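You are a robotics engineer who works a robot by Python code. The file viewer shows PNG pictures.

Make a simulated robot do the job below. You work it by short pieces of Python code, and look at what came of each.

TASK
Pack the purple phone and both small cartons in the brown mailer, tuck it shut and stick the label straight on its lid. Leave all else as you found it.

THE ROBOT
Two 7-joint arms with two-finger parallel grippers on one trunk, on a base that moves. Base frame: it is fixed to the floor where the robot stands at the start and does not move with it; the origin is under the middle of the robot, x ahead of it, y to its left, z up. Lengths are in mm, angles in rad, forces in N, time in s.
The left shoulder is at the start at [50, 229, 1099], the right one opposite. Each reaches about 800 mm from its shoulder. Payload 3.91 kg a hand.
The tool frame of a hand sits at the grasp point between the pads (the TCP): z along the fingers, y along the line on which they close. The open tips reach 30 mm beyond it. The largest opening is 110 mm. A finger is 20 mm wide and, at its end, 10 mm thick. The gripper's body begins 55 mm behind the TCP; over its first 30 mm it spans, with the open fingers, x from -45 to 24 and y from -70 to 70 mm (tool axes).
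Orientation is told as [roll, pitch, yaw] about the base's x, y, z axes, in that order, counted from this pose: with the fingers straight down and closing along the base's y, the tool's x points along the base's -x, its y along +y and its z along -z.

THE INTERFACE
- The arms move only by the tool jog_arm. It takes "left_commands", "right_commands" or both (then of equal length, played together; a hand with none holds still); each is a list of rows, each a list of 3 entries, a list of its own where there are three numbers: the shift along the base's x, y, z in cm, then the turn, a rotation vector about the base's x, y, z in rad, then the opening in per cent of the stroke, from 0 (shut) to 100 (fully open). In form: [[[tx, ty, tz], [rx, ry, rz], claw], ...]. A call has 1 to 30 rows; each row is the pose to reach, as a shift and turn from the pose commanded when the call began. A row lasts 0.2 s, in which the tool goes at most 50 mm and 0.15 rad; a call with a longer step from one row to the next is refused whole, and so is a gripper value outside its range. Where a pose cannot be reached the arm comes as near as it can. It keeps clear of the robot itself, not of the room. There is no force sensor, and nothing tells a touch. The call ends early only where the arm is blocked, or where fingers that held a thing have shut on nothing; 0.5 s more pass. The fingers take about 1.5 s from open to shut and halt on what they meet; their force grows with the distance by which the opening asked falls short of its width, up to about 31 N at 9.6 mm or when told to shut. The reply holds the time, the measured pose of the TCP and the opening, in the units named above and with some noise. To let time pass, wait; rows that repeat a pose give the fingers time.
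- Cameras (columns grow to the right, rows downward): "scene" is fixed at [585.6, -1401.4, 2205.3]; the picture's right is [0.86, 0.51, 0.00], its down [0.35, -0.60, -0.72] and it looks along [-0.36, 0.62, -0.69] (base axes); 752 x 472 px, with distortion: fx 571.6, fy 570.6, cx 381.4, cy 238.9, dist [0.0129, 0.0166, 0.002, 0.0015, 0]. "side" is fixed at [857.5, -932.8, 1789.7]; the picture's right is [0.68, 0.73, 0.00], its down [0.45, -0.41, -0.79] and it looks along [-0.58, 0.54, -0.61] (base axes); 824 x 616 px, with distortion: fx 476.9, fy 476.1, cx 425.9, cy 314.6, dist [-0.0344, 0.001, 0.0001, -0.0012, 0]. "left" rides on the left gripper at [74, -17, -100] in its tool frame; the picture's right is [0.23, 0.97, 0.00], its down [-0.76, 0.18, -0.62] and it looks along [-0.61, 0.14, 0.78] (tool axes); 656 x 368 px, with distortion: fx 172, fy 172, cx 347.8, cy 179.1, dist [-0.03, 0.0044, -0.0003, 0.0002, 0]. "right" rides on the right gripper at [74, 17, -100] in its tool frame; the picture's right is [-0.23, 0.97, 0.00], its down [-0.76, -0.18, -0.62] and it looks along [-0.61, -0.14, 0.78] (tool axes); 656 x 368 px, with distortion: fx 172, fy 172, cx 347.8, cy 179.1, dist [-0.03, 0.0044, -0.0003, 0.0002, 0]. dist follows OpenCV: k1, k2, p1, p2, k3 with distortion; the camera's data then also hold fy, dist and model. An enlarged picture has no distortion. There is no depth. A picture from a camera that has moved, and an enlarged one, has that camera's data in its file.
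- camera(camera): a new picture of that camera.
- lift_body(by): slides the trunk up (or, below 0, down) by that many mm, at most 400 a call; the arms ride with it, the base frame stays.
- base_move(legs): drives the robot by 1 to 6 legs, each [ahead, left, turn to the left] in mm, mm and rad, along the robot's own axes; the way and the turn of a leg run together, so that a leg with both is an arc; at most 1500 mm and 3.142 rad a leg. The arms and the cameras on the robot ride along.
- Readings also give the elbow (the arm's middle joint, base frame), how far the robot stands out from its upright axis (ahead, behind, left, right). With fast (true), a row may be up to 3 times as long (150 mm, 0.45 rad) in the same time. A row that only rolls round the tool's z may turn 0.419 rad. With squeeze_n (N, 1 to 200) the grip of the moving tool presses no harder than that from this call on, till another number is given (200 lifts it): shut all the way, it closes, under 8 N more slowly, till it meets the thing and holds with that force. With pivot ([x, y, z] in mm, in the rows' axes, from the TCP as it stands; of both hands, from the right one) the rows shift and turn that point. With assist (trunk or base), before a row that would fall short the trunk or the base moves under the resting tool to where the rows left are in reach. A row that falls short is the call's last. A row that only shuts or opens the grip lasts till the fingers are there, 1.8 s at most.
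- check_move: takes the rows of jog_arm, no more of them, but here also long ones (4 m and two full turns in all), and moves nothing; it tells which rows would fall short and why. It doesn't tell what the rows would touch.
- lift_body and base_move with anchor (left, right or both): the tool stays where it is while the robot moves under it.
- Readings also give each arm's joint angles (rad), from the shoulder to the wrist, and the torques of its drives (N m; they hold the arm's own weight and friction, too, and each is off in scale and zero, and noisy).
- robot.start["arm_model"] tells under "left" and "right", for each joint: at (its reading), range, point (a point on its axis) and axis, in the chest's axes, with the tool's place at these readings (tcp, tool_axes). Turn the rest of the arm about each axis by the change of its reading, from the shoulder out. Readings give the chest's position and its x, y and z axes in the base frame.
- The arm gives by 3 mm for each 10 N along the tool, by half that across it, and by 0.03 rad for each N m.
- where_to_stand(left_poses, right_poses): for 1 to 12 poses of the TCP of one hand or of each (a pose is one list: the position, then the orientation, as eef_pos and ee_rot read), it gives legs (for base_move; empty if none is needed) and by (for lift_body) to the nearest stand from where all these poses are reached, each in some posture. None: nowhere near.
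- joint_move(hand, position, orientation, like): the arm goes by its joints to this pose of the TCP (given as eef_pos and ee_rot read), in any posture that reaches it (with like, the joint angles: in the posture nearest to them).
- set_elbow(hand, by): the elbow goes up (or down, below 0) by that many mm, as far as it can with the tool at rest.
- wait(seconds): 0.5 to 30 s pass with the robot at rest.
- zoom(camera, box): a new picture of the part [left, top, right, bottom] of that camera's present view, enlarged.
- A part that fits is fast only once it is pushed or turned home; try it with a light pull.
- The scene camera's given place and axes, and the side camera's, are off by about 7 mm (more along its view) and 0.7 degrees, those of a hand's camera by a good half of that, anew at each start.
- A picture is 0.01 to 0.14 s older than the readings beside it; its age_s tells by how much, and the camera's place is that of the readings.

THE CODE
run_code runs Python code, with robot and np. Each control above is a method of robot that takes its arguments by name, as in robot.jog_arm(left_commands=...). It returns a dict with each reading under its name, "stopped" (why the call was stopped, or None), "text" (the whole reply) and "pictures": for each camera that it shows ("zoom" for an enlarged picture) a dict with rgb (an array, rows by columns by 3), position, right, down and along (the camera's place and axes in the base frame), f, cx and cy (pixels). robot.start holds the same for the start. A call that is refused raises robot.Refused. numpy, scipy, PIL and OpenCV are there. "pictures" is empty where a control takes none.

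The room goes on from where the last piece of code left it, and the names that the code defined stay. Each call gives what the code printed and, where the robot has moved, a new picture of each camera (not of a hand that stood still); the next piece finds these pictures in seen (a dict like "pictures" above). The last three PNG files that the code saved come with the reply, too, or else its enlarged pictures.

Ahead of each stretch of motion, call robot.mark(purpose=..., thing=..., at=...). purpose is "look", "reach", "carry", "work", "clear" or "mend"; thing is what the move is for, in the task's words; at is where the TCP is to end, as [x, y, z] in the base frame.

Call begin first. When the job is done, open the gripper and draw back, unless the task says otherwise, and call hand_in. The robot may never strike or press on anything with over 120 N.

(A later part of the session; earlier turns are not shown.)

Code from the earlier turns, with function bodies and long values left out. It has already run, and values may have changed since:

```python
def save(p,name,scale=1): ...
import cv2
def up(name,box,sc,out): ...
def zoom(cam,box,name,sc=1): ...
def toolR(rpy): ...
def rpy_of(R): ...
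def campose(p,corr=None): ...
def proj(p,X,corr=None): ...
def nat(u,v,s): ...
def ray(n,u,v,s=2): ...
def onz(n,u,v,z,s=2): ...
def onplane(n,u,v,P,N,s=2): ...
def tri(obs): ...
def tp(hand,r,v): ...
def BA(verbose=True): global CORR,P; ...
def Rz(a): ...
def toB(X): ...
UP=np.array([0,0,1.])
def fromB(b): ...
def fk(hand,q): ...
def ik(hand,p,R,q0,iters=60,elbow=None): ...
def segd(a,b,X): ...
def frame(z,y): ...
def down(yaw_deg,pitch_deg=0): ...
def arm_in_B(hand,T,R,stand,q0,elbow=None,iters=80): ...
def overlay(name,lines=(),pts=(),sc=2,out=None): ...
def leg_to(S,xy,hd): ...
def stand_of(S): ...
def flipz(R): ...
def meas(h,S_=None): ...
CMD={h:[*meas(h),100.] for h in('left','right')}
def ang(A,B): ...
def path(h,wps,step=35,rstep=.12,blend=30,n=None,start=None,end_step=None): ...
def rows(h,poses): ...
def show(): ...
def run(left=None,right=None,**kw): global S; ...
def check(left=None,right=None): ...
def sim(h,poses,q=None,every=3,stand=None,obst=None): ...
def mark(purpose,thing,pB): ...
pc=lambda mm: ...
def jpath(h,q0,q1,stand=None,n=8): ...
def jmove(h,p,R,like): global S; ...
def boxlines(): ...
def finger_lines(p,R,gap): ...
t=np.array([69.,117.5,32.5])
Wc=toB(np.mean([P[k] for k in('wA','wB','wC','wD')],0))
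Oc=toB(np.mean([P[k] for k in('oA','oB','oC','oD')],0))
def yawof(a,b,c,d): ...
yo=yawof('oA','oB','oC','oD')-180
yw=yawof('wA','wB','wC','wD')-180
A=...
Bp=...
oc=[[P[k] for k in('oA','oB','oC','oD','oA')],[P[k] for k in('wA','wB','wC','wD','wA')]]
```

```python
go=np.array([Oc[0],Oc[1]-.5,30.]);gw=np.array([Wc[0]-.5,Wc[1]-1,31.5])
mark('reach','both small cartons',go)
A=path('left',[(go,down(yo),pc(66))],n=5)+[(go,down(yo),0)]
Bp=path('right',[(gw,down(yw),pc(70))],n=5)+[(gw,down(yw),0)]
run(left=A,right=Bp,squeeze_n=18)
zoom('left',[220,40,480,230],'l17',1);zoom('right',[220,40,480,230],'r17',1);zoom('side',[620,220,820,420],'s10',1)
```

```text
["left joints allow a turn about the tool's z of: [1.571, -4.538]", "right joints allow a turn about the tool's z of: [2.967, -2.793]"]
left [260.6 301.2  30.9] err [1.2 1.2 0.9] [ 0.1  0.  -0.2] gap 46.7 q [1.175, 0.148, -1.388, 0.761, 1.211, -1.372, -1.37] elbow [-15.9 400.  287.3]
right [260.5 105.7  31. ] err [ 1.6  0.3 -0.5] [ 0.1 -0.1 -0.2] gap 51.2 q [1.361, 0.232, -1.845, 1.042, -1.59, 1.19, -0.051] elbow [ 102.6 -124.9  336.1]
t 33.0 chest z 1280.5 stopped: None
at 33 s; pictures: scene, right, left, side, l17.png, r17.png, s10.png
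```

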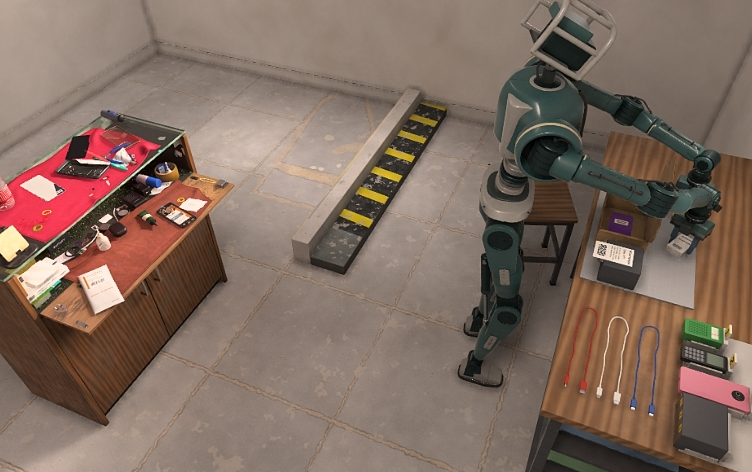

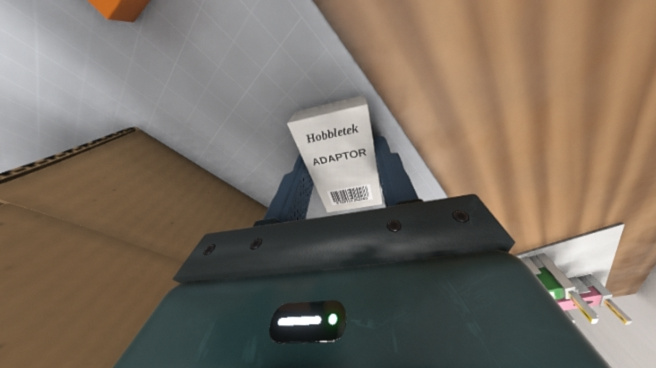

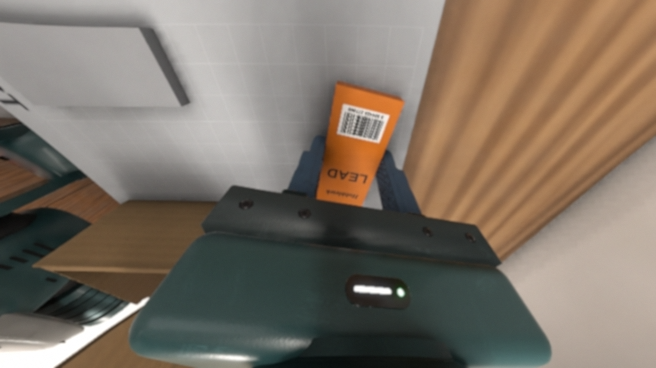

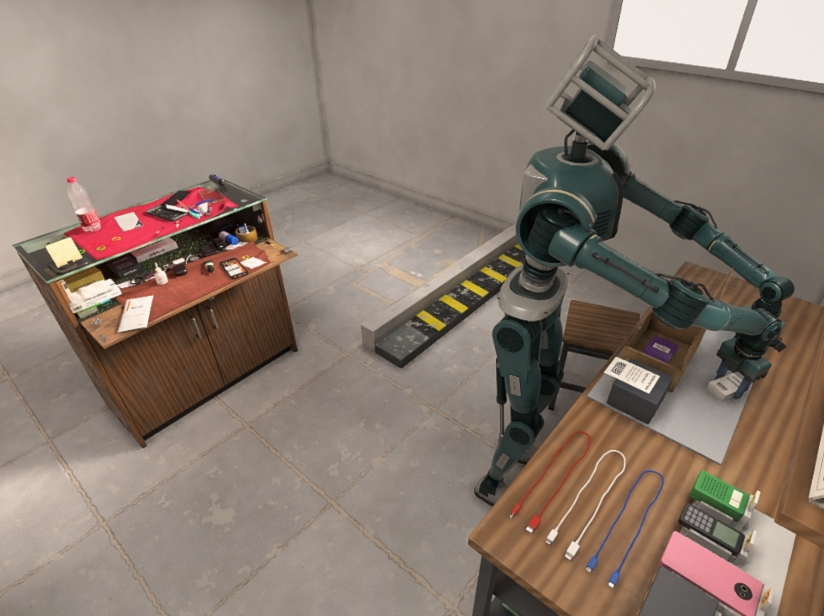

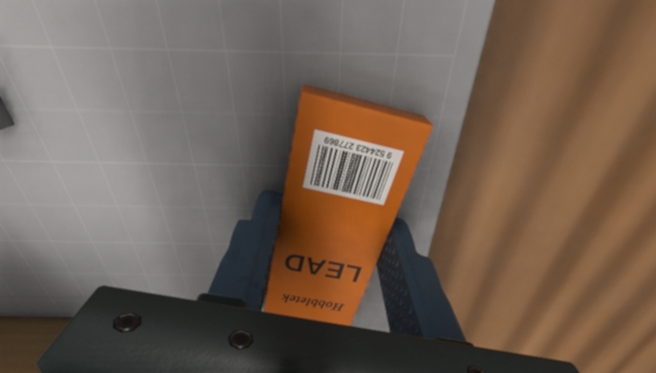

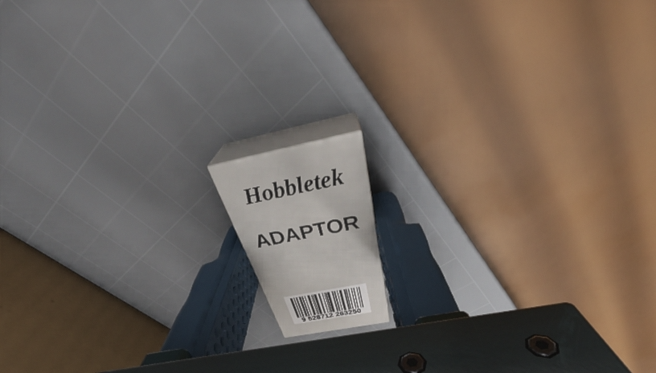

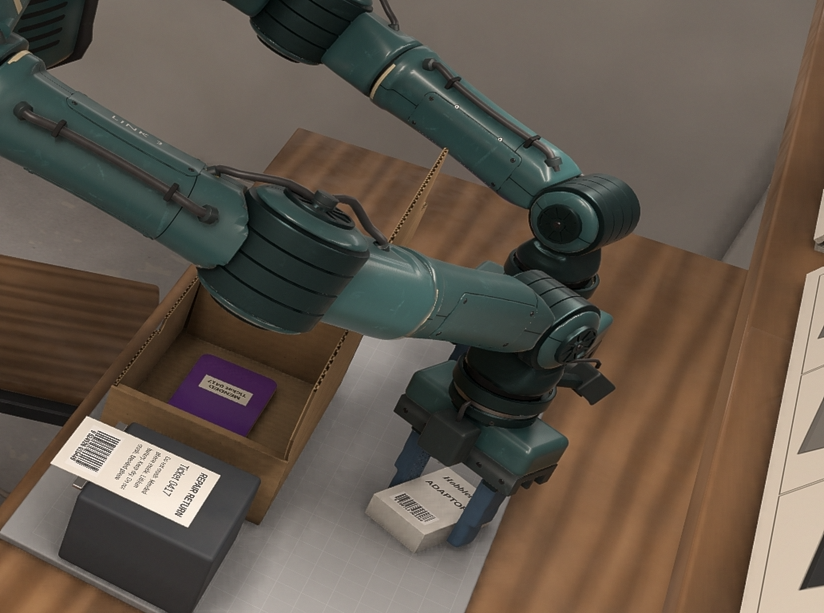

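```python
to=np.array([76.,167,42.])
A=path('left',[(go+[0,4,35],down(yo),0),([245,378,125],down(-85),0),([68,378,130],down(-15),0),([74,167,130],down(0),0),([76,167,112],down(0),0)],step=33,blend=45)
Bp=path('right',[(gw+[0,-3,50],down(yw),0),([245,-48,262],down(-95),0),([80,-48,262],down(-90),0),([55,-45,215],down(-90),0)],n=len(A),blend=40)
print(len(A));sim('left',A,every=4);sim('right',Bp,every=3);check(left=A,right=Bp)
mark('carry','both small cartons',to)
run(left=A,right=Bp)
zoom('left',[140,20,560,260],'l18',2);overlay('l18',lines=boxlines());zoom('right',[100,0,560,260],'r18',2);zoom('side',[590,230,790,420],'s10',1)
```

```text
23
0 [259. 302.  46.] err 0 clr 85 elbow [-16. 408. 293.] [1.19, 0.17, -1.38, 0.81, 1.22, -1.4, -1.35]
4 [236. 374. 122.] err 0 clr 167 elbow [-44. 485. 320.] [1.26, 0.44, -1.3, 1.12, 1.26, -1.56, -0.99]
8 [169. 378. 127.] err 0 clr 157 elbow [-88. 533. 309.] [1.18, 0.64, -1.25, 1.5, 1.25, -1.62, -0.36]
12 [101. 378. 129.] err 0 clr 164 elbow [-134.  565.  302.] [1.08, 0.81, -1.2, 1.82, 1.25, -1.65, 0.25]
16 [ 70. 311. 130.] err 0 clr 136 elbow [-116.  544.  283.] [1.04, 0.71, -1.21, 1.97, 1.2, -1.72, 0.78]
20 [ 74. 181. 130.] err 0 clr 82 elbow [-50. 449. 260.] [1.05, 0.32, -1.27, 1.85, 1.12, -1.8, 1.18]
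22 [ 76. 167. 112.] err 0 clr 74 elbow [-48. 436. 252.] [1.03, 0.28, -1.3, 1.8, 1.08, -1.77, 1.2]
0 [259. 105.  43.] err 0 clr 56 elbow [ 102. -128.  340.] [1.38, 0.25, -1.84, 1.07, -1.59, 1.21, -0.04]
3 [257.  82. 106.] err 0 clr 80 elbow [ 106. -165.  377.] [1.5, 0.37, -1.81, 1.26, -1.55, 1.3, -0.05]
6 [253.  37. 160.] err 0 clr 114 elbow [  97. -214.  407.] [1.6, 0.53, -1.79, 1.42, -1.51, 1.37, -0.18]
9 [249.  -8. 214.] err 0 clr 158 elbow [  81. -256.  432.] [1.7, 0.67, -1.76, 1.53, -1.46, 1.47, -0.34]
12 [231. -44. 257.] err 0 clr 194 elbow [  60. -291.  449.] [1.78, 0.8, -1.73, 1.65, -1.42, 1.56, -0.46]
15 [167. -48. 262.] err 0 clr 183 elbow [  39. -320.  451.] [1.82, 0.91, -1.72, 1.92, -1.41, 1.56, -0.33]
18 [ 97. -48. 261.] err 0 clr 188 elbow [  23. -339.  451.] [1.85, 0.99, -1.71, 2.19, -1.39, 1.56, -0.17]
21 [ 58. -45. 221.] err 0 clr 171 elbow [  22. -343.  437.] [1.78, 1.01, -1.77, 2.34, -1.5, 1.48, -0.05]
22 [ 55. -45. 215.] err 0 clr 168 elbow [  23. -343.  434.] [1.77, 1.01, -1.78, 2.35, -1.52, 1.47, -0.04]
every row is in reach
["left joints allow a turn about the tool's z of: [4.363, -1.92]", "right joints allow a turn about the tool's z of: [2.967, -2.967]"]
left [ 75.4 167.6 113.2] err [-0.6  0.6  1.2] [-0.1  0.1 -0. ] gap 46.7 q [1.093, 0.298, -1.37, 1.805, 1.136, -1.716, 1.229] elbow [-41.  442.5 266.9]
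right [ 55.9 -45.6 216.7] err [ 0.9 -0.6  1.7] [ 0.3 -0.1 -0.1] gap 50.9 q [1.78, 1.011, -1.784, 2.354, -1.517, 1.463, -0.042] elbow [  24.  -343.9  435.8]
t 38.1 chest z 1280.1 stopped: None
at 38 s; pictures: scene, right, left, side, l18.png, r18.png, s10.png
```

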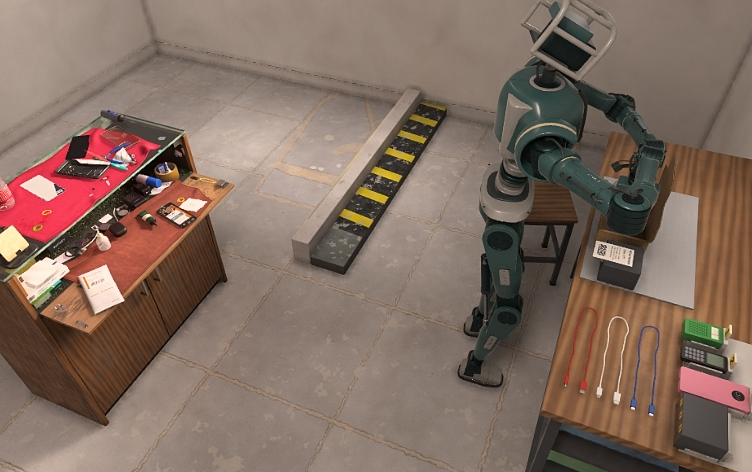

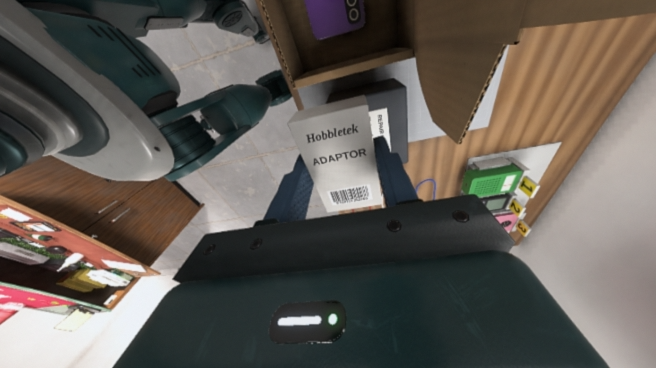

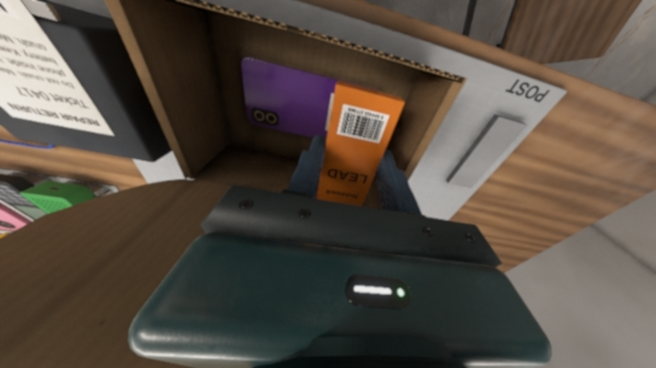

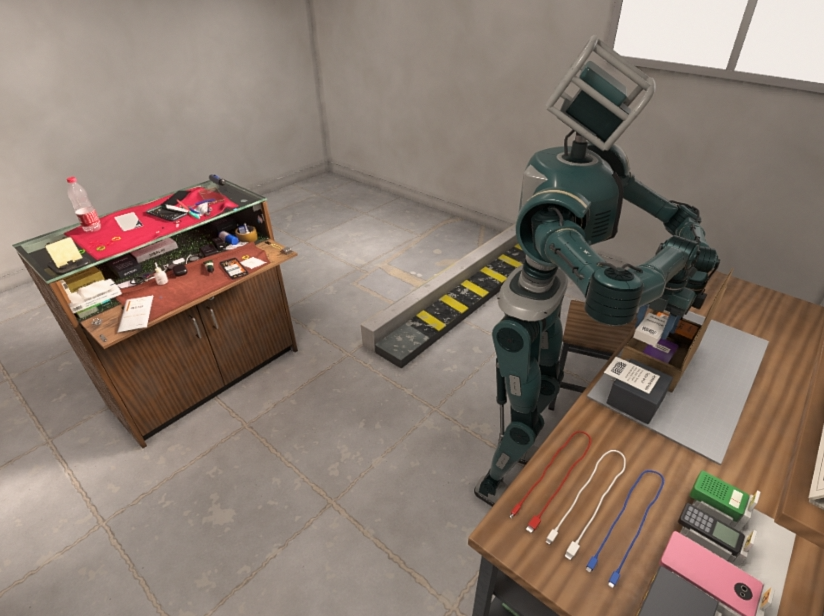

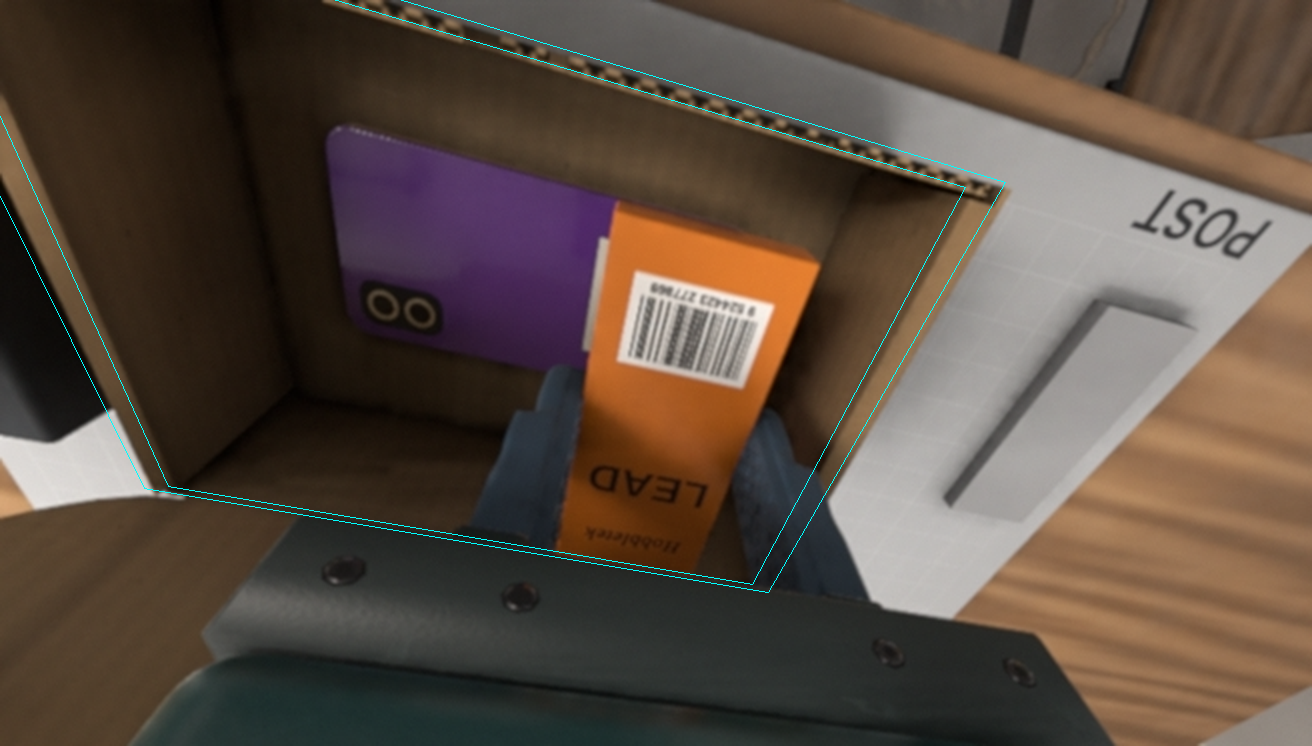

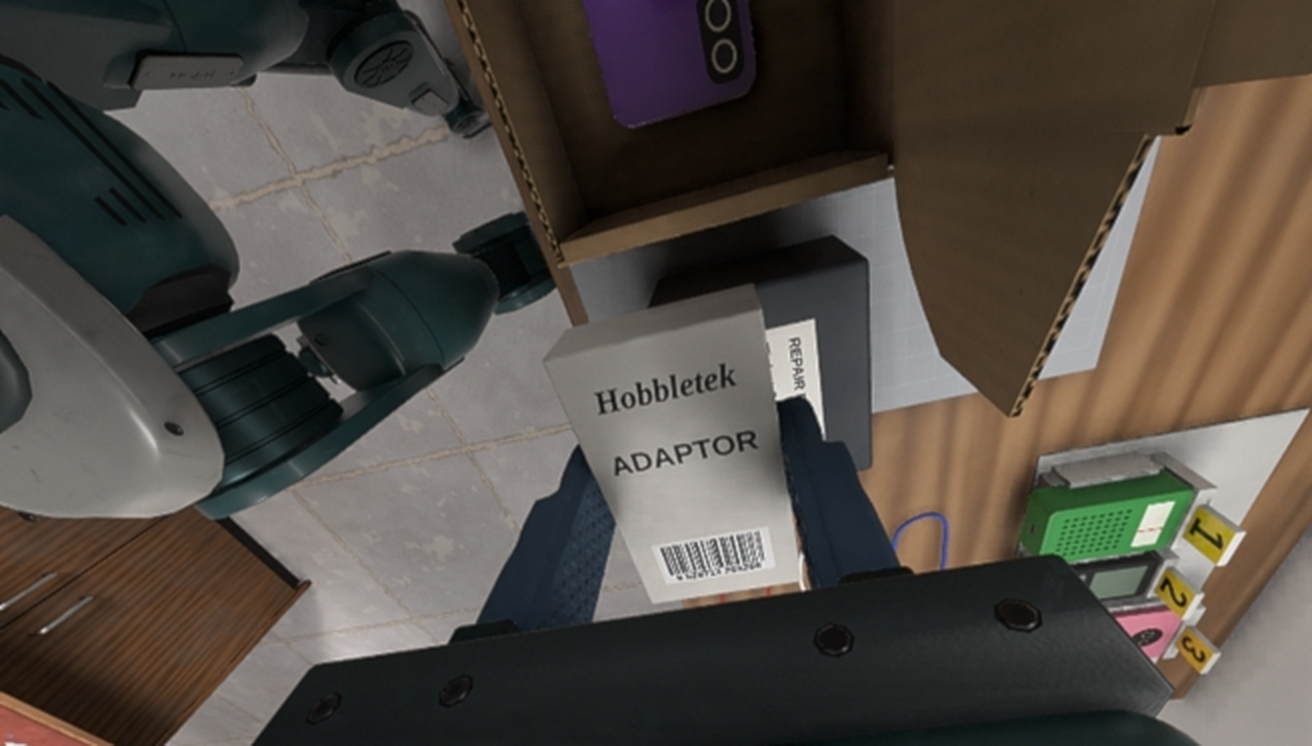

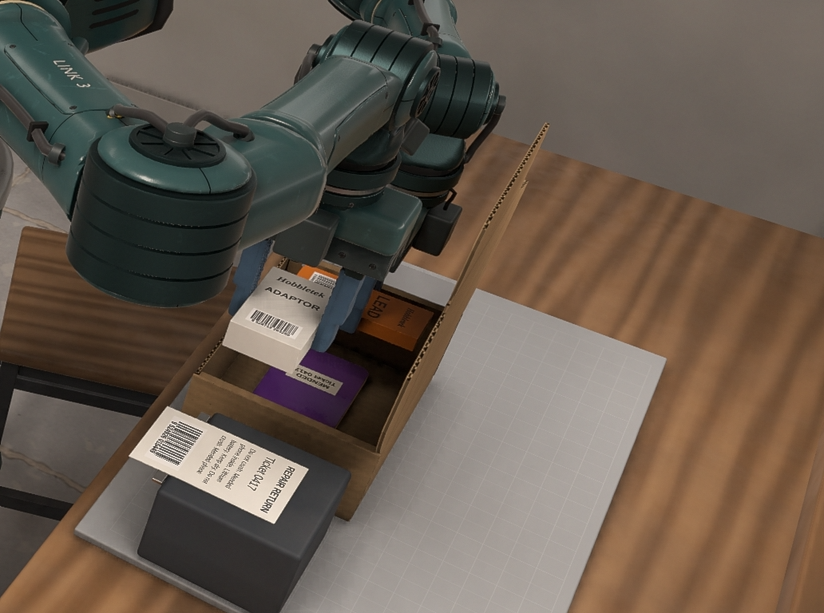

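```python
mark('carry','small orange carton',to)
run(left=path('left',[(to,down(0),0)],step=25)+[(to,down(0),pc(56))])
VC=117.9;LU=149.0;HZ=77.5;HW=104.6;LL=144.3
def wing_pose(h,alpha,claw,back=0.,cone=45,w=36.,z=162.,cam_out=True):
    sg=1 if h=='left' else -1;a=np.radians(alpha);c=np.radians(cone)
    e=np.array([-np.sin(a),sg*np.cos(a),0]);tz=-(e*np.sin(c)+UP*np.cos(c));tx=(e*np.cos(c)-UP*np.sin(c))*(1 if cam_out else -1)
    R=np.c_[tx,np.cross(tz,tx),tz];tip=np.array([LU,VC+sg*HW,z])+w*e
    return (tip-(30+back)*tz,R,claw)
wl=lambda a,c,b=0:wing_pose('left',a,c,b,cone=35)
wr=lambda a,c,b=0:wing_pose('right',a,c,b,cone=42,cam_out=False)
A=path('left',[([76,167,135],down(0),pc(56)),([70,290,250],down(-55,-15),pc(40)),wl(0,pc(30),62)],step=36,rstep=.125,blend=40)
A2=[wl(0,0)]+[wl(a,0) for a in range(10,121,10)]
print(wl(0,0,62)[0],wr(0,0,62)[0])
sim('left',A+A2,every=4);check(left=A+A2)
tw=np.array([68.,88,42.])
Bp=path('right',[([66,88,135],down(-90),0),(tw,down(-90),0),([66,88,140],down(-90),0),([60,-60,250],down(-90,25),0),wr(0,pc(30),62)],step=45)
B2=[wr(0,0)]+[wr(a,0) for a in range(10,121,10)]
sim('right',Bp+B2,every=4);check(right=Bp+B2)
check(left=[A[-1]]*6+A2[:11],right=Bp[::4][:5]+[Bp[-1]]+B2[:11])
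```

```text
["left joints allow a turn about the tool's z of: [4.363, -2.269]"]
left [ 76.3 165.8  41.7] err [ 0.3 -1.2 -0.3] [ 0.1  0.1 -0. ] gap 55.7 q [0.99, 0.291, -1.449, 1.7, 1.016, -1.585, 1.173] elbow [-53.4 436.9 239.5]
right [ 55.6 -45.7 216.8] err [ 0.6 -0.7  1.8] [ 0.3 -0.1 -0.1] gap 50.9 q [1.78, 1.012, -1.784, 2.356, -1.517, 1.463, -0.042] elbow [  21.7 -341.2  436.5]
t 39.6 chest z 1280.1 stopped: None
[149.  311.3 237.4] [149.  -84.3 230.4]
0 [ 76. 167.  60.] err 0 clr 82 elbow [-53. 439. 245.] [1.01, 0.29, -1.43, 1.73, 1.04, -1.62, 1.18]
4 [ 75. 195. 161.] err 0 clr 105 elbow [-48. 474. 291.] [1.16, 0.41, -1.3, 1.93, 1.21, -1.74, 1.02]
8 [ 72. 256. 218.] err 0 clr 174 elbow [-88. 539. 324.] [1.23, 0.66, -1.18, 2.09, 1.36, -1.67, 0.45]
12 [ 94. 296. 246.] err 0 clr 221 elbow [-125.  570.  332.] [1.21, 0.82, -1.06, 1.99, 1.55, -1.54, -0.23]
16 [145. 310. 238.] err 0 clr 238 elbow [-112.  555.  315.] [1.15, 0.74, -0.99, 1.64, 1.76, -1.51, -0.91]
20 [131. 272. 187.] err 0 clr 183 elbow [-136.  561.  288.] [1.01, 0.79, -1.05, 1.87, 1.51, -1.23, -0.5]
24 [103. 249. 187.] err 0 clr 180 elbow [-140.  556.  274.] [0.96, 0.77, -1.12, 2.22, 0.89, -1.31, 0.58]
28 [ 97. 213. 187.] err 0 clr 169 elbow [-76. 469. 238.] [0.95, 0.4, -1.21, 2.2, 0.49, -1.88, 1.35]
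30 [103. 196. 187.] err 0 clr 150 elbow [-26. 436. 294.] [1.2, 0.27, -1.44, 2.04, 0.66, -1.99, 1.86]
every row is in reach
0 [ 57. -26. 204.] err 0 clr 151 elbow [  40. -324.  434.] [1.75, 0.93, -1.8, 2.32, -1.55, 1.44, 0.01]
4 [67. 88. 91.] err 0 clr 71 elbow [ 101. -195.  376.] [1.5, 0.47, -1.91, 1.98, -1.78, 1.26, 0.19]
8 [ 65.  64. 158.] err 0 clr 103 elbow [  88. -243.  410.] [1.62, 0.63, -1.82, 2.14, -1.67, 1.3, 0.15]
12 [ 78. -65. 246.] err 0 clr 234 elbow [ -75. -414.  410.] [1.7, 1.41, -1.67, 2.32, -1.3, 1.14, -0.52]
16 [149. -43. 184.] err 0 clr 178 elbow [ -39. -395.  393.] [1.51, 1.28, -1.77, 2.01, -1.12, 0.81, -0.91]
20 [113. -30. 184.] err 0 clr 193 elbow [ -59. -406.  391.] [1.5, 1.35, -1.85, 2.45, -2.29, 0.74, 0.69]
21 [106. -23. 184.] err 17 clr 193 elbow [ -40. -395.  385.] [1.45, 1.28, -1.82, 2.49, -2.51, 0.92, 1.04]
22 [100. -15. 184.] err 48 clr 180 elbow [ -12. -375.  376.] [1.41, 1.17, -1.8, 2.49, -2.63, 1.15, 1.31]
23 [ 96.  -6. 184.] err 53 clr 172 elbow [  20. -345.  365.] [1.38, 1.02, -1.77, 2.49, -2.67, 1.4, 1.54]
24 [ 94.   4. 184.] err 32 clr 175 elbow [  49. -307.  353.] [1.36, 0.86, -1.74, 2.49, -2.65, 1.63, 1.74]
28 [100.  41. 184.] err 0 clr 125 elbow [ 106. -165.  388.] [1.54, 0.37, -1.83, 2.19, -2.16, 1.99, 2.52]
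right hand would fall short: row 4, 5, 6, 7, 8, 9, 23, 24, 25, 26, 27, 28 (row 4: the arm would meet the other arm; short by 42.0 mm and 0.0 rad; another posture of the arm reaches the last pose; with assist the robot looks for a place from which the rows are in reach)
right hand would fall short: row 12, 13, 14, 15, 16, 17 (row 12: joint 4 at its end (1 is at the shoulder); short by 11.0 mm and 0.175 rad; another posture of the arm reaches the last pose; with assist the robot looks for a place from which the rows are in reach)
at 40 s; pictures: scene, left, side
```

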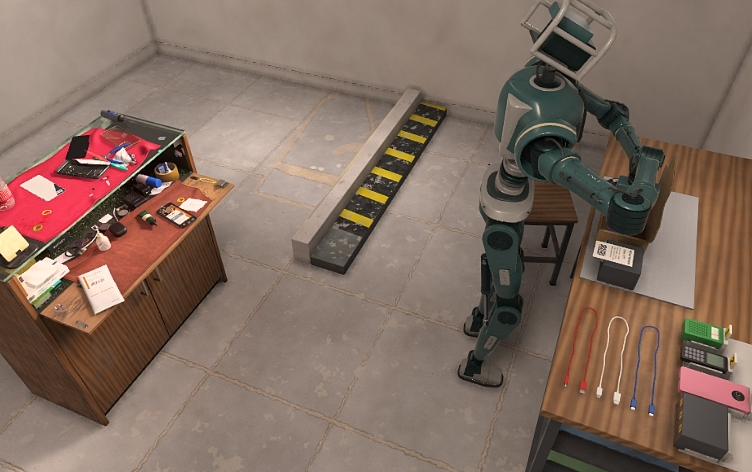

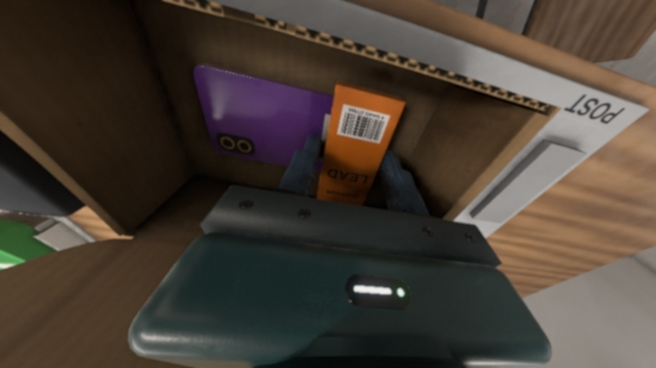

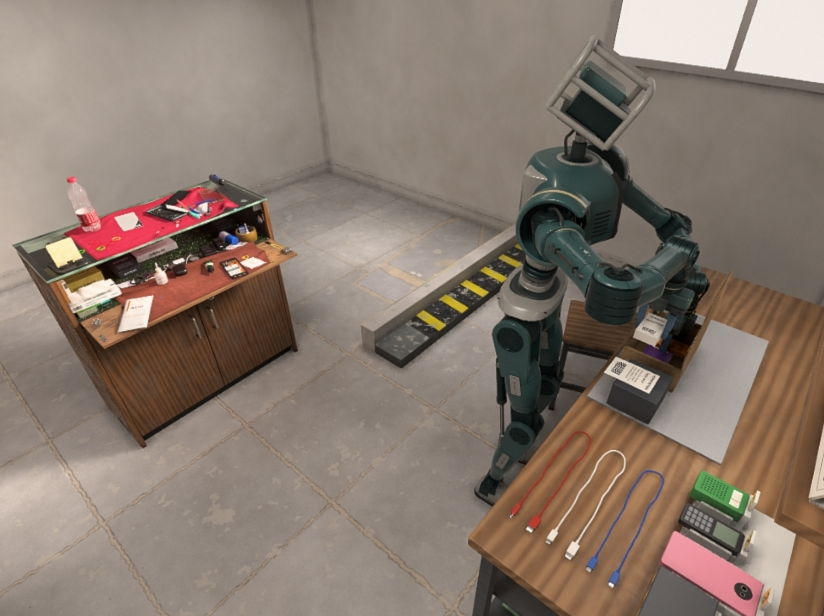

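```python
from matplotlib.path import Path as MP
```

```text
Traceback (most recent call last):
  File "code33", line 2, in <module>
    from matplotlib.path import Path as MP
ModuleNotFoundError: No module named 'matplotlib'
at 40 s; pictures: none, as the robot has not moved
```

```python
WING=np.array([(3,0),(6,14.5),(10,22),(22,37),(33,48),(50,59),(60,65),(114.5,66),(137.5,0)],float)
FLAP=np.array([(-99,0),(-99,40),(-96,55),(-86,65.5),(86,65.5),(96,55),(99,40),(99,0)],float)
def fill(poly,d=6):
    poly=np.array(poly,np.float32);lo,hi=poly.min(0),poly.max(0);o=[]
    for x in np.arange(lo[0],hi[0]+.1,d):
        for y in np.arange(lo[1],hi[1]+.1,d):
            if cv2.pointPolygonTest(poly,(float(x),float(y)),False)>=0:o.append((x,y))
    for a,b in zip(poly,np.roll(poly,-1,0)):
        for t in np.linspace(0,1,int(np.linalg.norm(b-a)/4)+2):o.append(a+(b-a)*t)
    return np.array(o,float)
LIDP=np.array([(0,-HW),(LL,-HW),(LL,HW),(0,HW)]);FW,FF,FLd=fill(WING),fill(FLAP),fill(LIDP)
BOX=[np.zeros(3),0.]   # shift and yaw of the mailer about its middle
def bx(X):
    c=np.array([75,VC,0]);return (np.array(X,float)-c)@Rz(np.radians(BOX[1])).T+c+BOX[0]
def panels(phi=90,aL=0,aR=0,beta=0,dense=True):
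    f=np.radians(phi);d=np.array([-np.cos(f),0,np.sin(f)]);n=np.array([-np.sin(f),0,-np.cos(f)]);H=np.array([LU,VC,HZ]);v=np.array([0,1.,0])
    cl=lambda p:np.vstack([p,p[:1]]);w,fl,ld=(FW,FF,FLd) if dense else (cl(WING),cl(FLAP),cl(LIDP))
    o={'lid':H+ld[:,:1]*d+ld[:,1:]*v}
    for nm,sg,a in(('wingL',1,aL),('wingR',-1,aR)):
        a=np.radians(a);o[nm]=H+sg*HW*v+w[:,:1]*d+w[:,1:]*(sg*np.cos(a)*v+np.sin(a)*n)
    b=np.radians(beta);o['flap']=H+LL*d+fl[:,:1]*v+fl[:,1:]*(np.cos(b)*d+np.sin(b)*n)
    return {k:bx(x) for k,x in o.items()}
r1=fill([(0,0),(150,0),(150,77.5),(0,77.5)]);r2=fill([(1,0),(235,0),(235,77.5),(1,77.5)]);r3=fill([(-2,-126),(33,-126),(33,-141),(140,-141),(140,-36),(33,-36),(33,-50),(-2,-50)])
TRAY=np.vstack([np.c_[r1[:,0],np.full(len(r1),v),r1[:,1]] for v in(1,9,227,235)]+[np.c_[np.full(len(r2),u),r2[:,0],r2[:,1]] for u in(.5,3,149)])
DISP=np.c_[r3,np.full(len(r3),76.)]
def gboxes(h,gap):
    B={};g=gap/2;cy=17 if h=='right' else -17
    for s in(1,-1):
        for nm,(x,y0,y1,z0,z1) in dict(tip=(10,g,g+10,10,30),fing=(11,g,g+15,-35,10),fbase=(13,g,g+17,-55,-35)).items():
            B[nm+'+-'[s<0]]=([-x,min(s*y0,s*y1),z0],[x,max(s*y0,s*y1),z1])
    B.update(body=([-24,-64,-105],[24,64,-55]),block=([-45,-22,-100],[-24,22,-55]),ring=([-38,-38,-160],[38,38,-105]),wrist=([-45,-45,-225],[45,45,-155]),cam=([65,cy-19,-137],[108,cy+19,-88]))
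    return B
def clear(h,poses,skip=(),label='',**state):
    Ob=panels(**state);Ob['tray']=bx(TRAY);Ob['disp']=DISP;best={}
    for i,(p,R,c) in enumerate(poses):
        for k,X in Ob.items():
            q=(X-p)@R
            for nm,(lo,hi) in gboxes(h,c*1.1).items():
                if any(nm.startswith(a) and k==b for a,b in skip):continue
                d=np.linalg.norm(np.maximum(0,np.maximum(lo-q,q-hi)),axis=1).min()
                if k not in best or d<best[k][0]:best[k]=(round(float(d),1),nm,i)
    print(label,h,{k:v for k,v in best.items() if v[0]<30})
wr=lambda a,c,b=0:wing_pose('right',a,c,b,cone=30,cam_out=False)
A=path('left',[([76,167,135],down(0),pc(56)),([62,290,262],down(-55,-15),pc(40)),wl(0,pc(30),62)],step=36,rstep=.125,blend=40)
clear('left',A)
Bp=path('right',[([66,88,135],down(-90),pc(51)),(tw,down(-90),pc(60)),([66,88,140],down(-90),pc(60)),([55,-70,262],down(-90,20),pc(40)),wr(0,pc(30),62)],step=30)
clear('right',Bp)
for a in(0,45,90,105,120):
    clear('left',[wl(a,pc(3))],skip=[('tip','wingL'),('fing','wingL')],label=a,aL=a,aR=a);clear('right',[wr(a,pc(3))],skip=[('tip','wingR'),('fing','wingR')],label=a,aL=a,aR=a)
B2=[wr(a,0) for a in range(0,121,10)]
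sim('right',Bp[::3]+B2,every=3)
check(left=[A[-1]]*6+A2,right=Bp[::5][:5]+[Bp[-1]]+B2)
```

```text
left {'lid': (28.0, 'block', 0), 'wingL': (23.0, 'tip+', 15), 'flap': (28.0, 'wrist', 0), 'tray': (17.0, 'fing+', 0)}
 right {'lid': (17.3, 'body', 8), 'wingR': (23.7, 'body', 3), 'flap': (19.0, 'body', 5), 'tray': (19.3, 'fing-', 9)}
0 left {'lid': (27.9, 'tip-', 0), 'wingL': (23.3, 'fbase-', 0)}
0 right {'lid': (27.4, 'tip-', 0), 'wingR': (24.1, 'fbase-', 0)}
45 left {'lid': (27.9, 'tip-', 0), 'wingL': (23.3, 'fbase-', 0)}
45 right {'lid': (27.4, 'tip-', 0), 'wingR': (24.1, 'fbase-', 0)}
90 left {'lid': (27.8, 'tip-', 0), 'wingL': (23.3, 'fbase-', 0)}
90 right {'lid': (27.3, 'tip-', 0), 'wingR': (24.1, 'fbase-', 0)}
105 left {'lid': (23.9, 'tip-', 0), 'wingL': (23.3, 'fbase-', 0)}
105 right {'lid': (23.4, 'tip-', 0), 'wingR': (24.1, 'fbase-', 0), 'flap': (29.7, 'cam', 0)}
120 left {'lid': (18.3, 'tip-', 0), 'wingL': (23.3, 'fbase-', 0), 'flap': (24.4, 'body', 0)}
120 right {'lid': (17.9, 'tip-', 0), 'wingR': (24.1, 'fbase-', 0), 'flap': (18.1, 'body', 0)}
0 [ 56. -32. 207.] err 0 clr 156 elbow [  34. -330.  434.] [1.76, 0.95, -1.8, 2.34, -1.54, 1.44, -0.01]
3 [67. 88. 77.] err 0 clr 69 elbow [ 100. -193.  369.] [1.48, 0.46, -1.93, 1.96, -1.81, 1.24, 0.19]
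6 [ 66. -66. 257.] err 0 clr 234 elbow [ -59. -406.  420.] [1.79, 1.35, -1.68, 2.36, -1.33, 1.28, -0.38]
9 [140. -37. 188.] err 0 clr 174 elbow [ -26. -386.  404.] [1.62, 1.23, -1.8, 2.13, -1.48, 0.91, -0.36]
12 [116. -26. 188.] err 0 clr 171 elbow [ -23. -384.  404.] [1.62, 1.22, -1.83, 2.38, -2.01, 0.96, 0.61]
15 [101.  -4. 188.] err 0 clr 165 elbow [  34. -333.  397.] [1.57, 0.97, -1.79, 2.47, -2.28, 1.35, 1.46]
18 [ 99.  22. 188.] err 0 clr 150 elbow [  84. -250.  385.] [1.51, 0.65, -1.72, 2.35, -2.19, 1.73, 2.06]
20 [105.  39. 188.] err 0 clr 124 elbow [  98. -204.  373.] [1.47, 0.5, -1.66, 2.18, -2.08, 1.9, 2.37]
left hand would fall short: row 19 (row 19: the arm would meet the other arm; short by 4.0 mm and 0.07 rad; another posture of the arm reaches the last pose; with assist the robot looks for a place from which the rows are in reach)
at 40 s; pictures: scene, side
```

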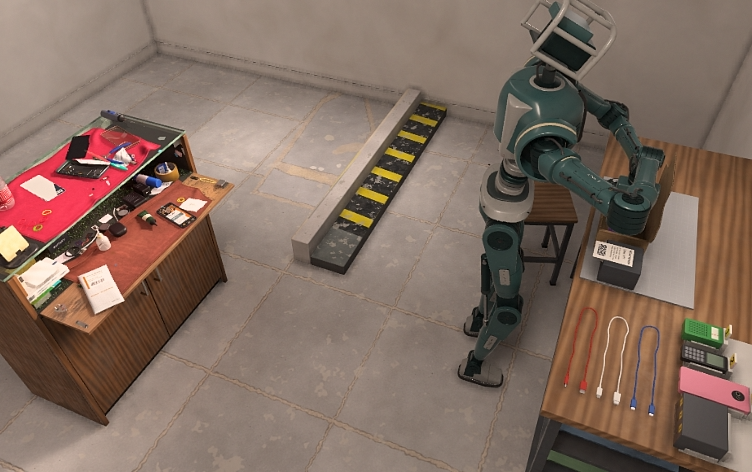

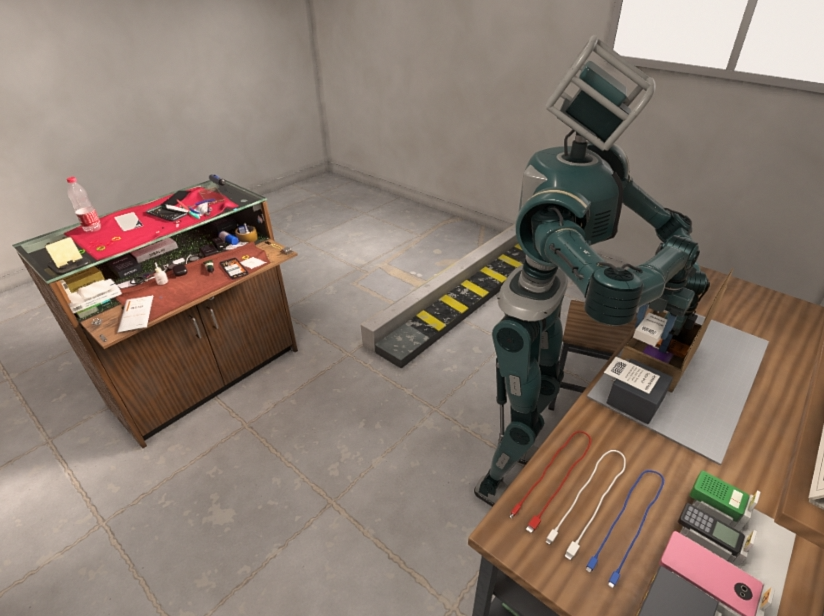

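```python
tw=np.array([68.,91,42.5])
Bp=[tuple(CMD['right'])]*9+path('right',[([64,91,135],down(-90),0),(tw,down(-90),0)],step=30,blend=25)
check(left=A,right=Bp)
mark('carry','small white carton',tw)
run(left=A,right=Bp+[(tw,down(-90),pc(61))])
zoom('right',[140,0,560,260],'r18',2);overlay('r18',lines=boxlines())
def lidlines(**k): return [[fromB(x) for x in l] for l in panels(dense=False,**k).values()]
zoom('left',[200,20,520,230],'l18',2);overlay('l18',lines=boxlines()+lidlines()[1:2])
```

```text
every row is in reach
["left joints allow a turn about the tool's z of: [1.92, -4.014]", "right joints allow a turn about the tool's z of: [2.967, -3.142]"]
left [148.9 311.8 238.7] err [-0.1  0.5  1.3] [0.3 0.  0.1] gap 30.7 q [1.147, 0.724, -0.977, 1.606, 1.765, -1.532, -0.962] elbow [-109.   552.3  312.4]
right [67.9 91.  43.3] err [-0.1  0.   0.8] [-0.1  0.2 -0.1] gap 61.2 q [1.401, 0.435, -1.95, 1.895, -1.874, 1.204, 0.176] elbow [  98.6 -183.9  347.2]
t 43.9 chest z 1280.0 stopped: None
at 44 s; pictures: scene, right, left, side, r18.png, l18.png
```

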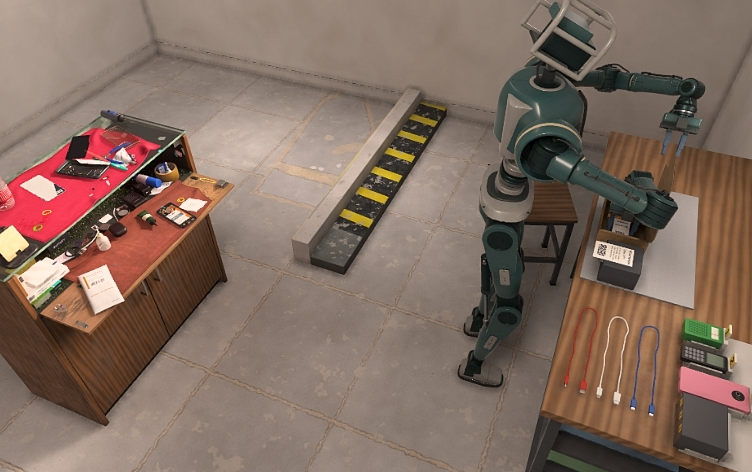

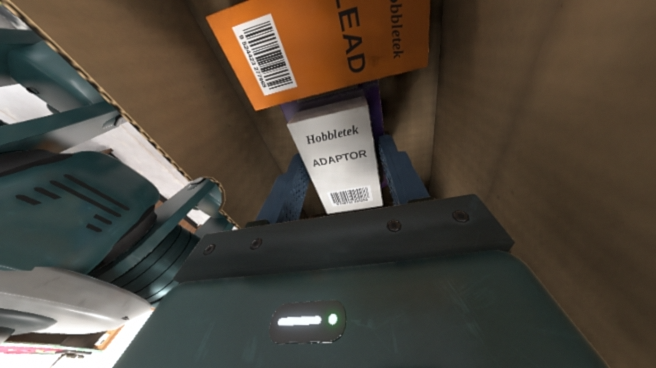

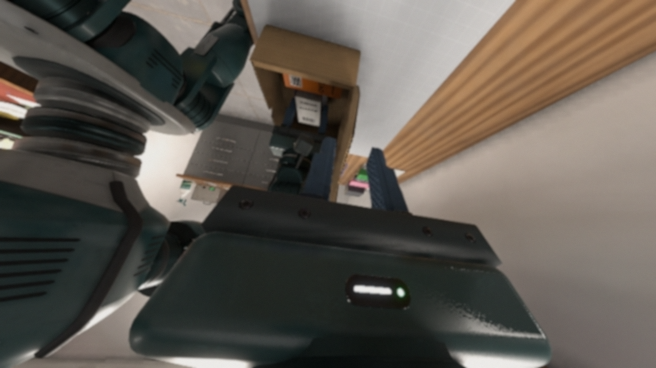

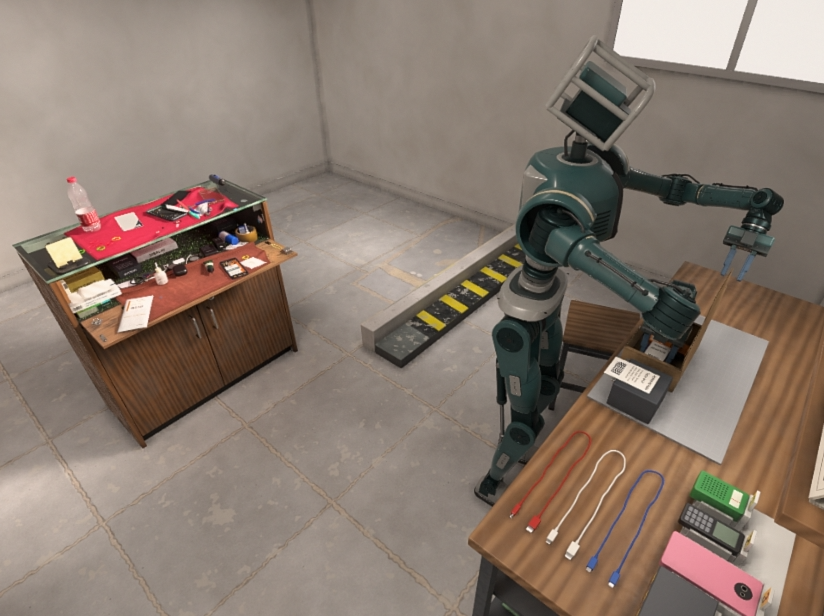

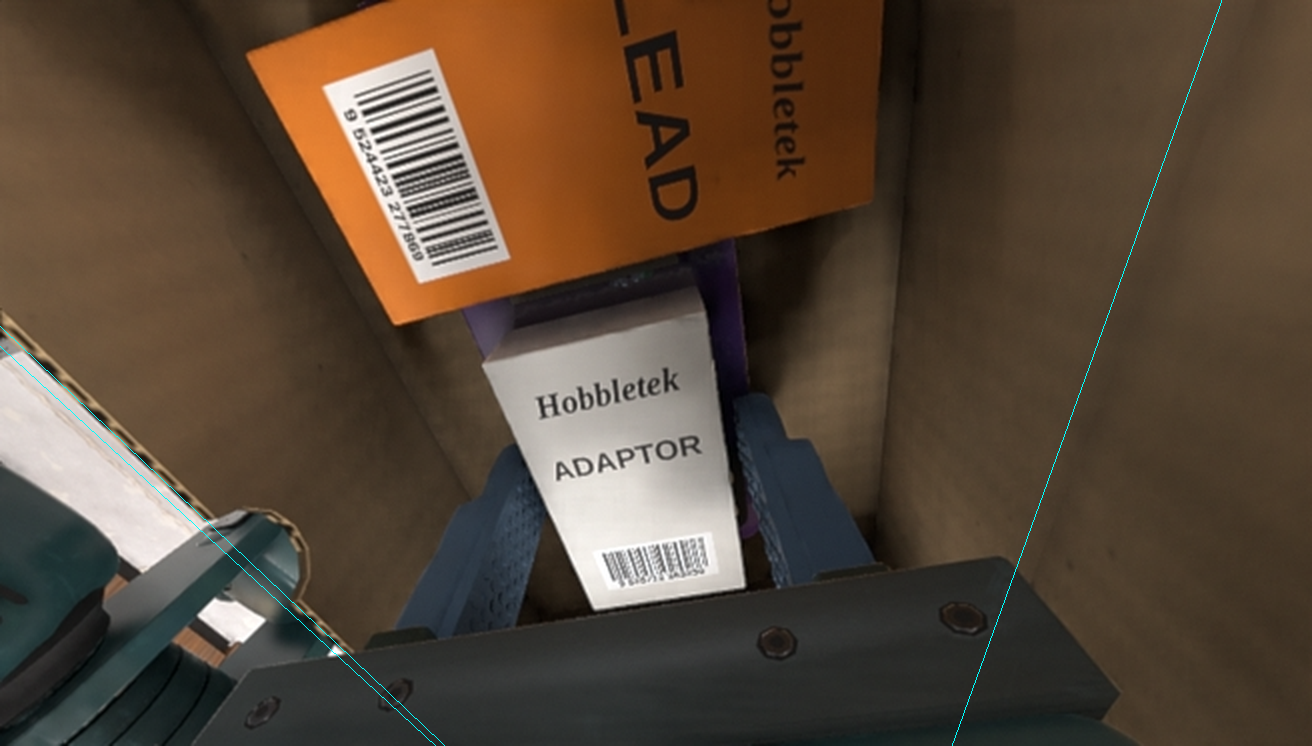

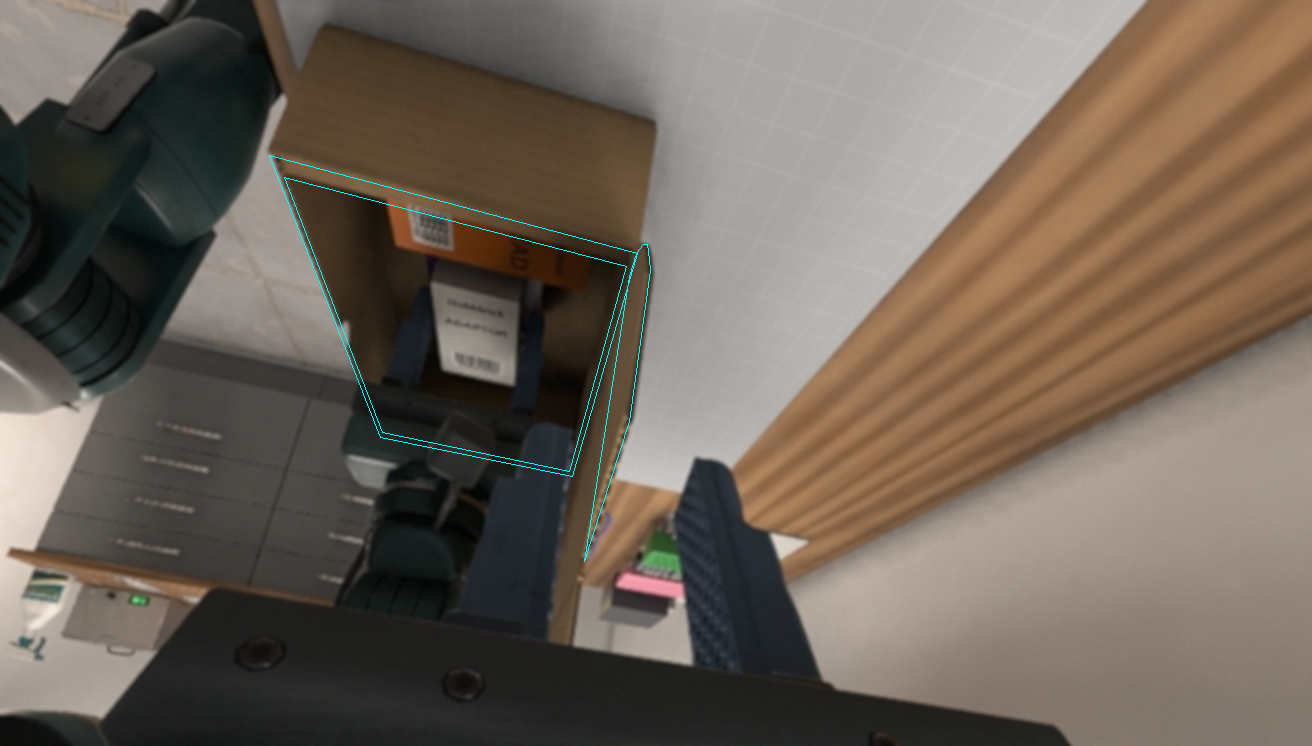

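```python
Bp=path('right',[([66,91,140],down(-90),pc(61)),([55,-70,265],down(-90,20),pc(40)),wr(0,pc(30),62)],step=36,blend=40)
clear('right',Bp)
mark('reach','right wing of the mailer lid',Bp[-1][0])
run(right=Bp)
zoom('right',[200,20,520,230],'r18',2);overlay('r18',lines=boxlines()+lidlines()[2:3])
zoom('side',[620,200,800,400],'s10',1)
```

```text
right {'lid': (17.4, 'body', 0), 'wingR': (24.1, 'tip+', 11), 'flap': (19.0, 'body', 2), 'tray': (19.1, 'fing-', 0)}
["right joints allow a turn about the tool's z of: [3.665, -2.269]"]
left [148.7 311.7 238.8] err [-0.3  0.5  1.4] [ 0.3 -0.   0.2] gap 30.7 q [1.145, 0.726, -0.977, 1.606, 1.763, -1.531, -0.962] elbow [-109.   552.3  312.4]
right [149.5 -70.4 241.1] err [ 0.5 -1.7 -0.6] [0.2 0.  0.3] gap 30.3 q [1.663, 1.29, -1.669, 2.042, -1.222, 1.134, -0.702] elbow [ -40.5 -398.1  410.2]
t 47.0 chest z 1280.6 stopped: None
at 47 s; pictures: scene, right, side, r18.png, s10.png
```

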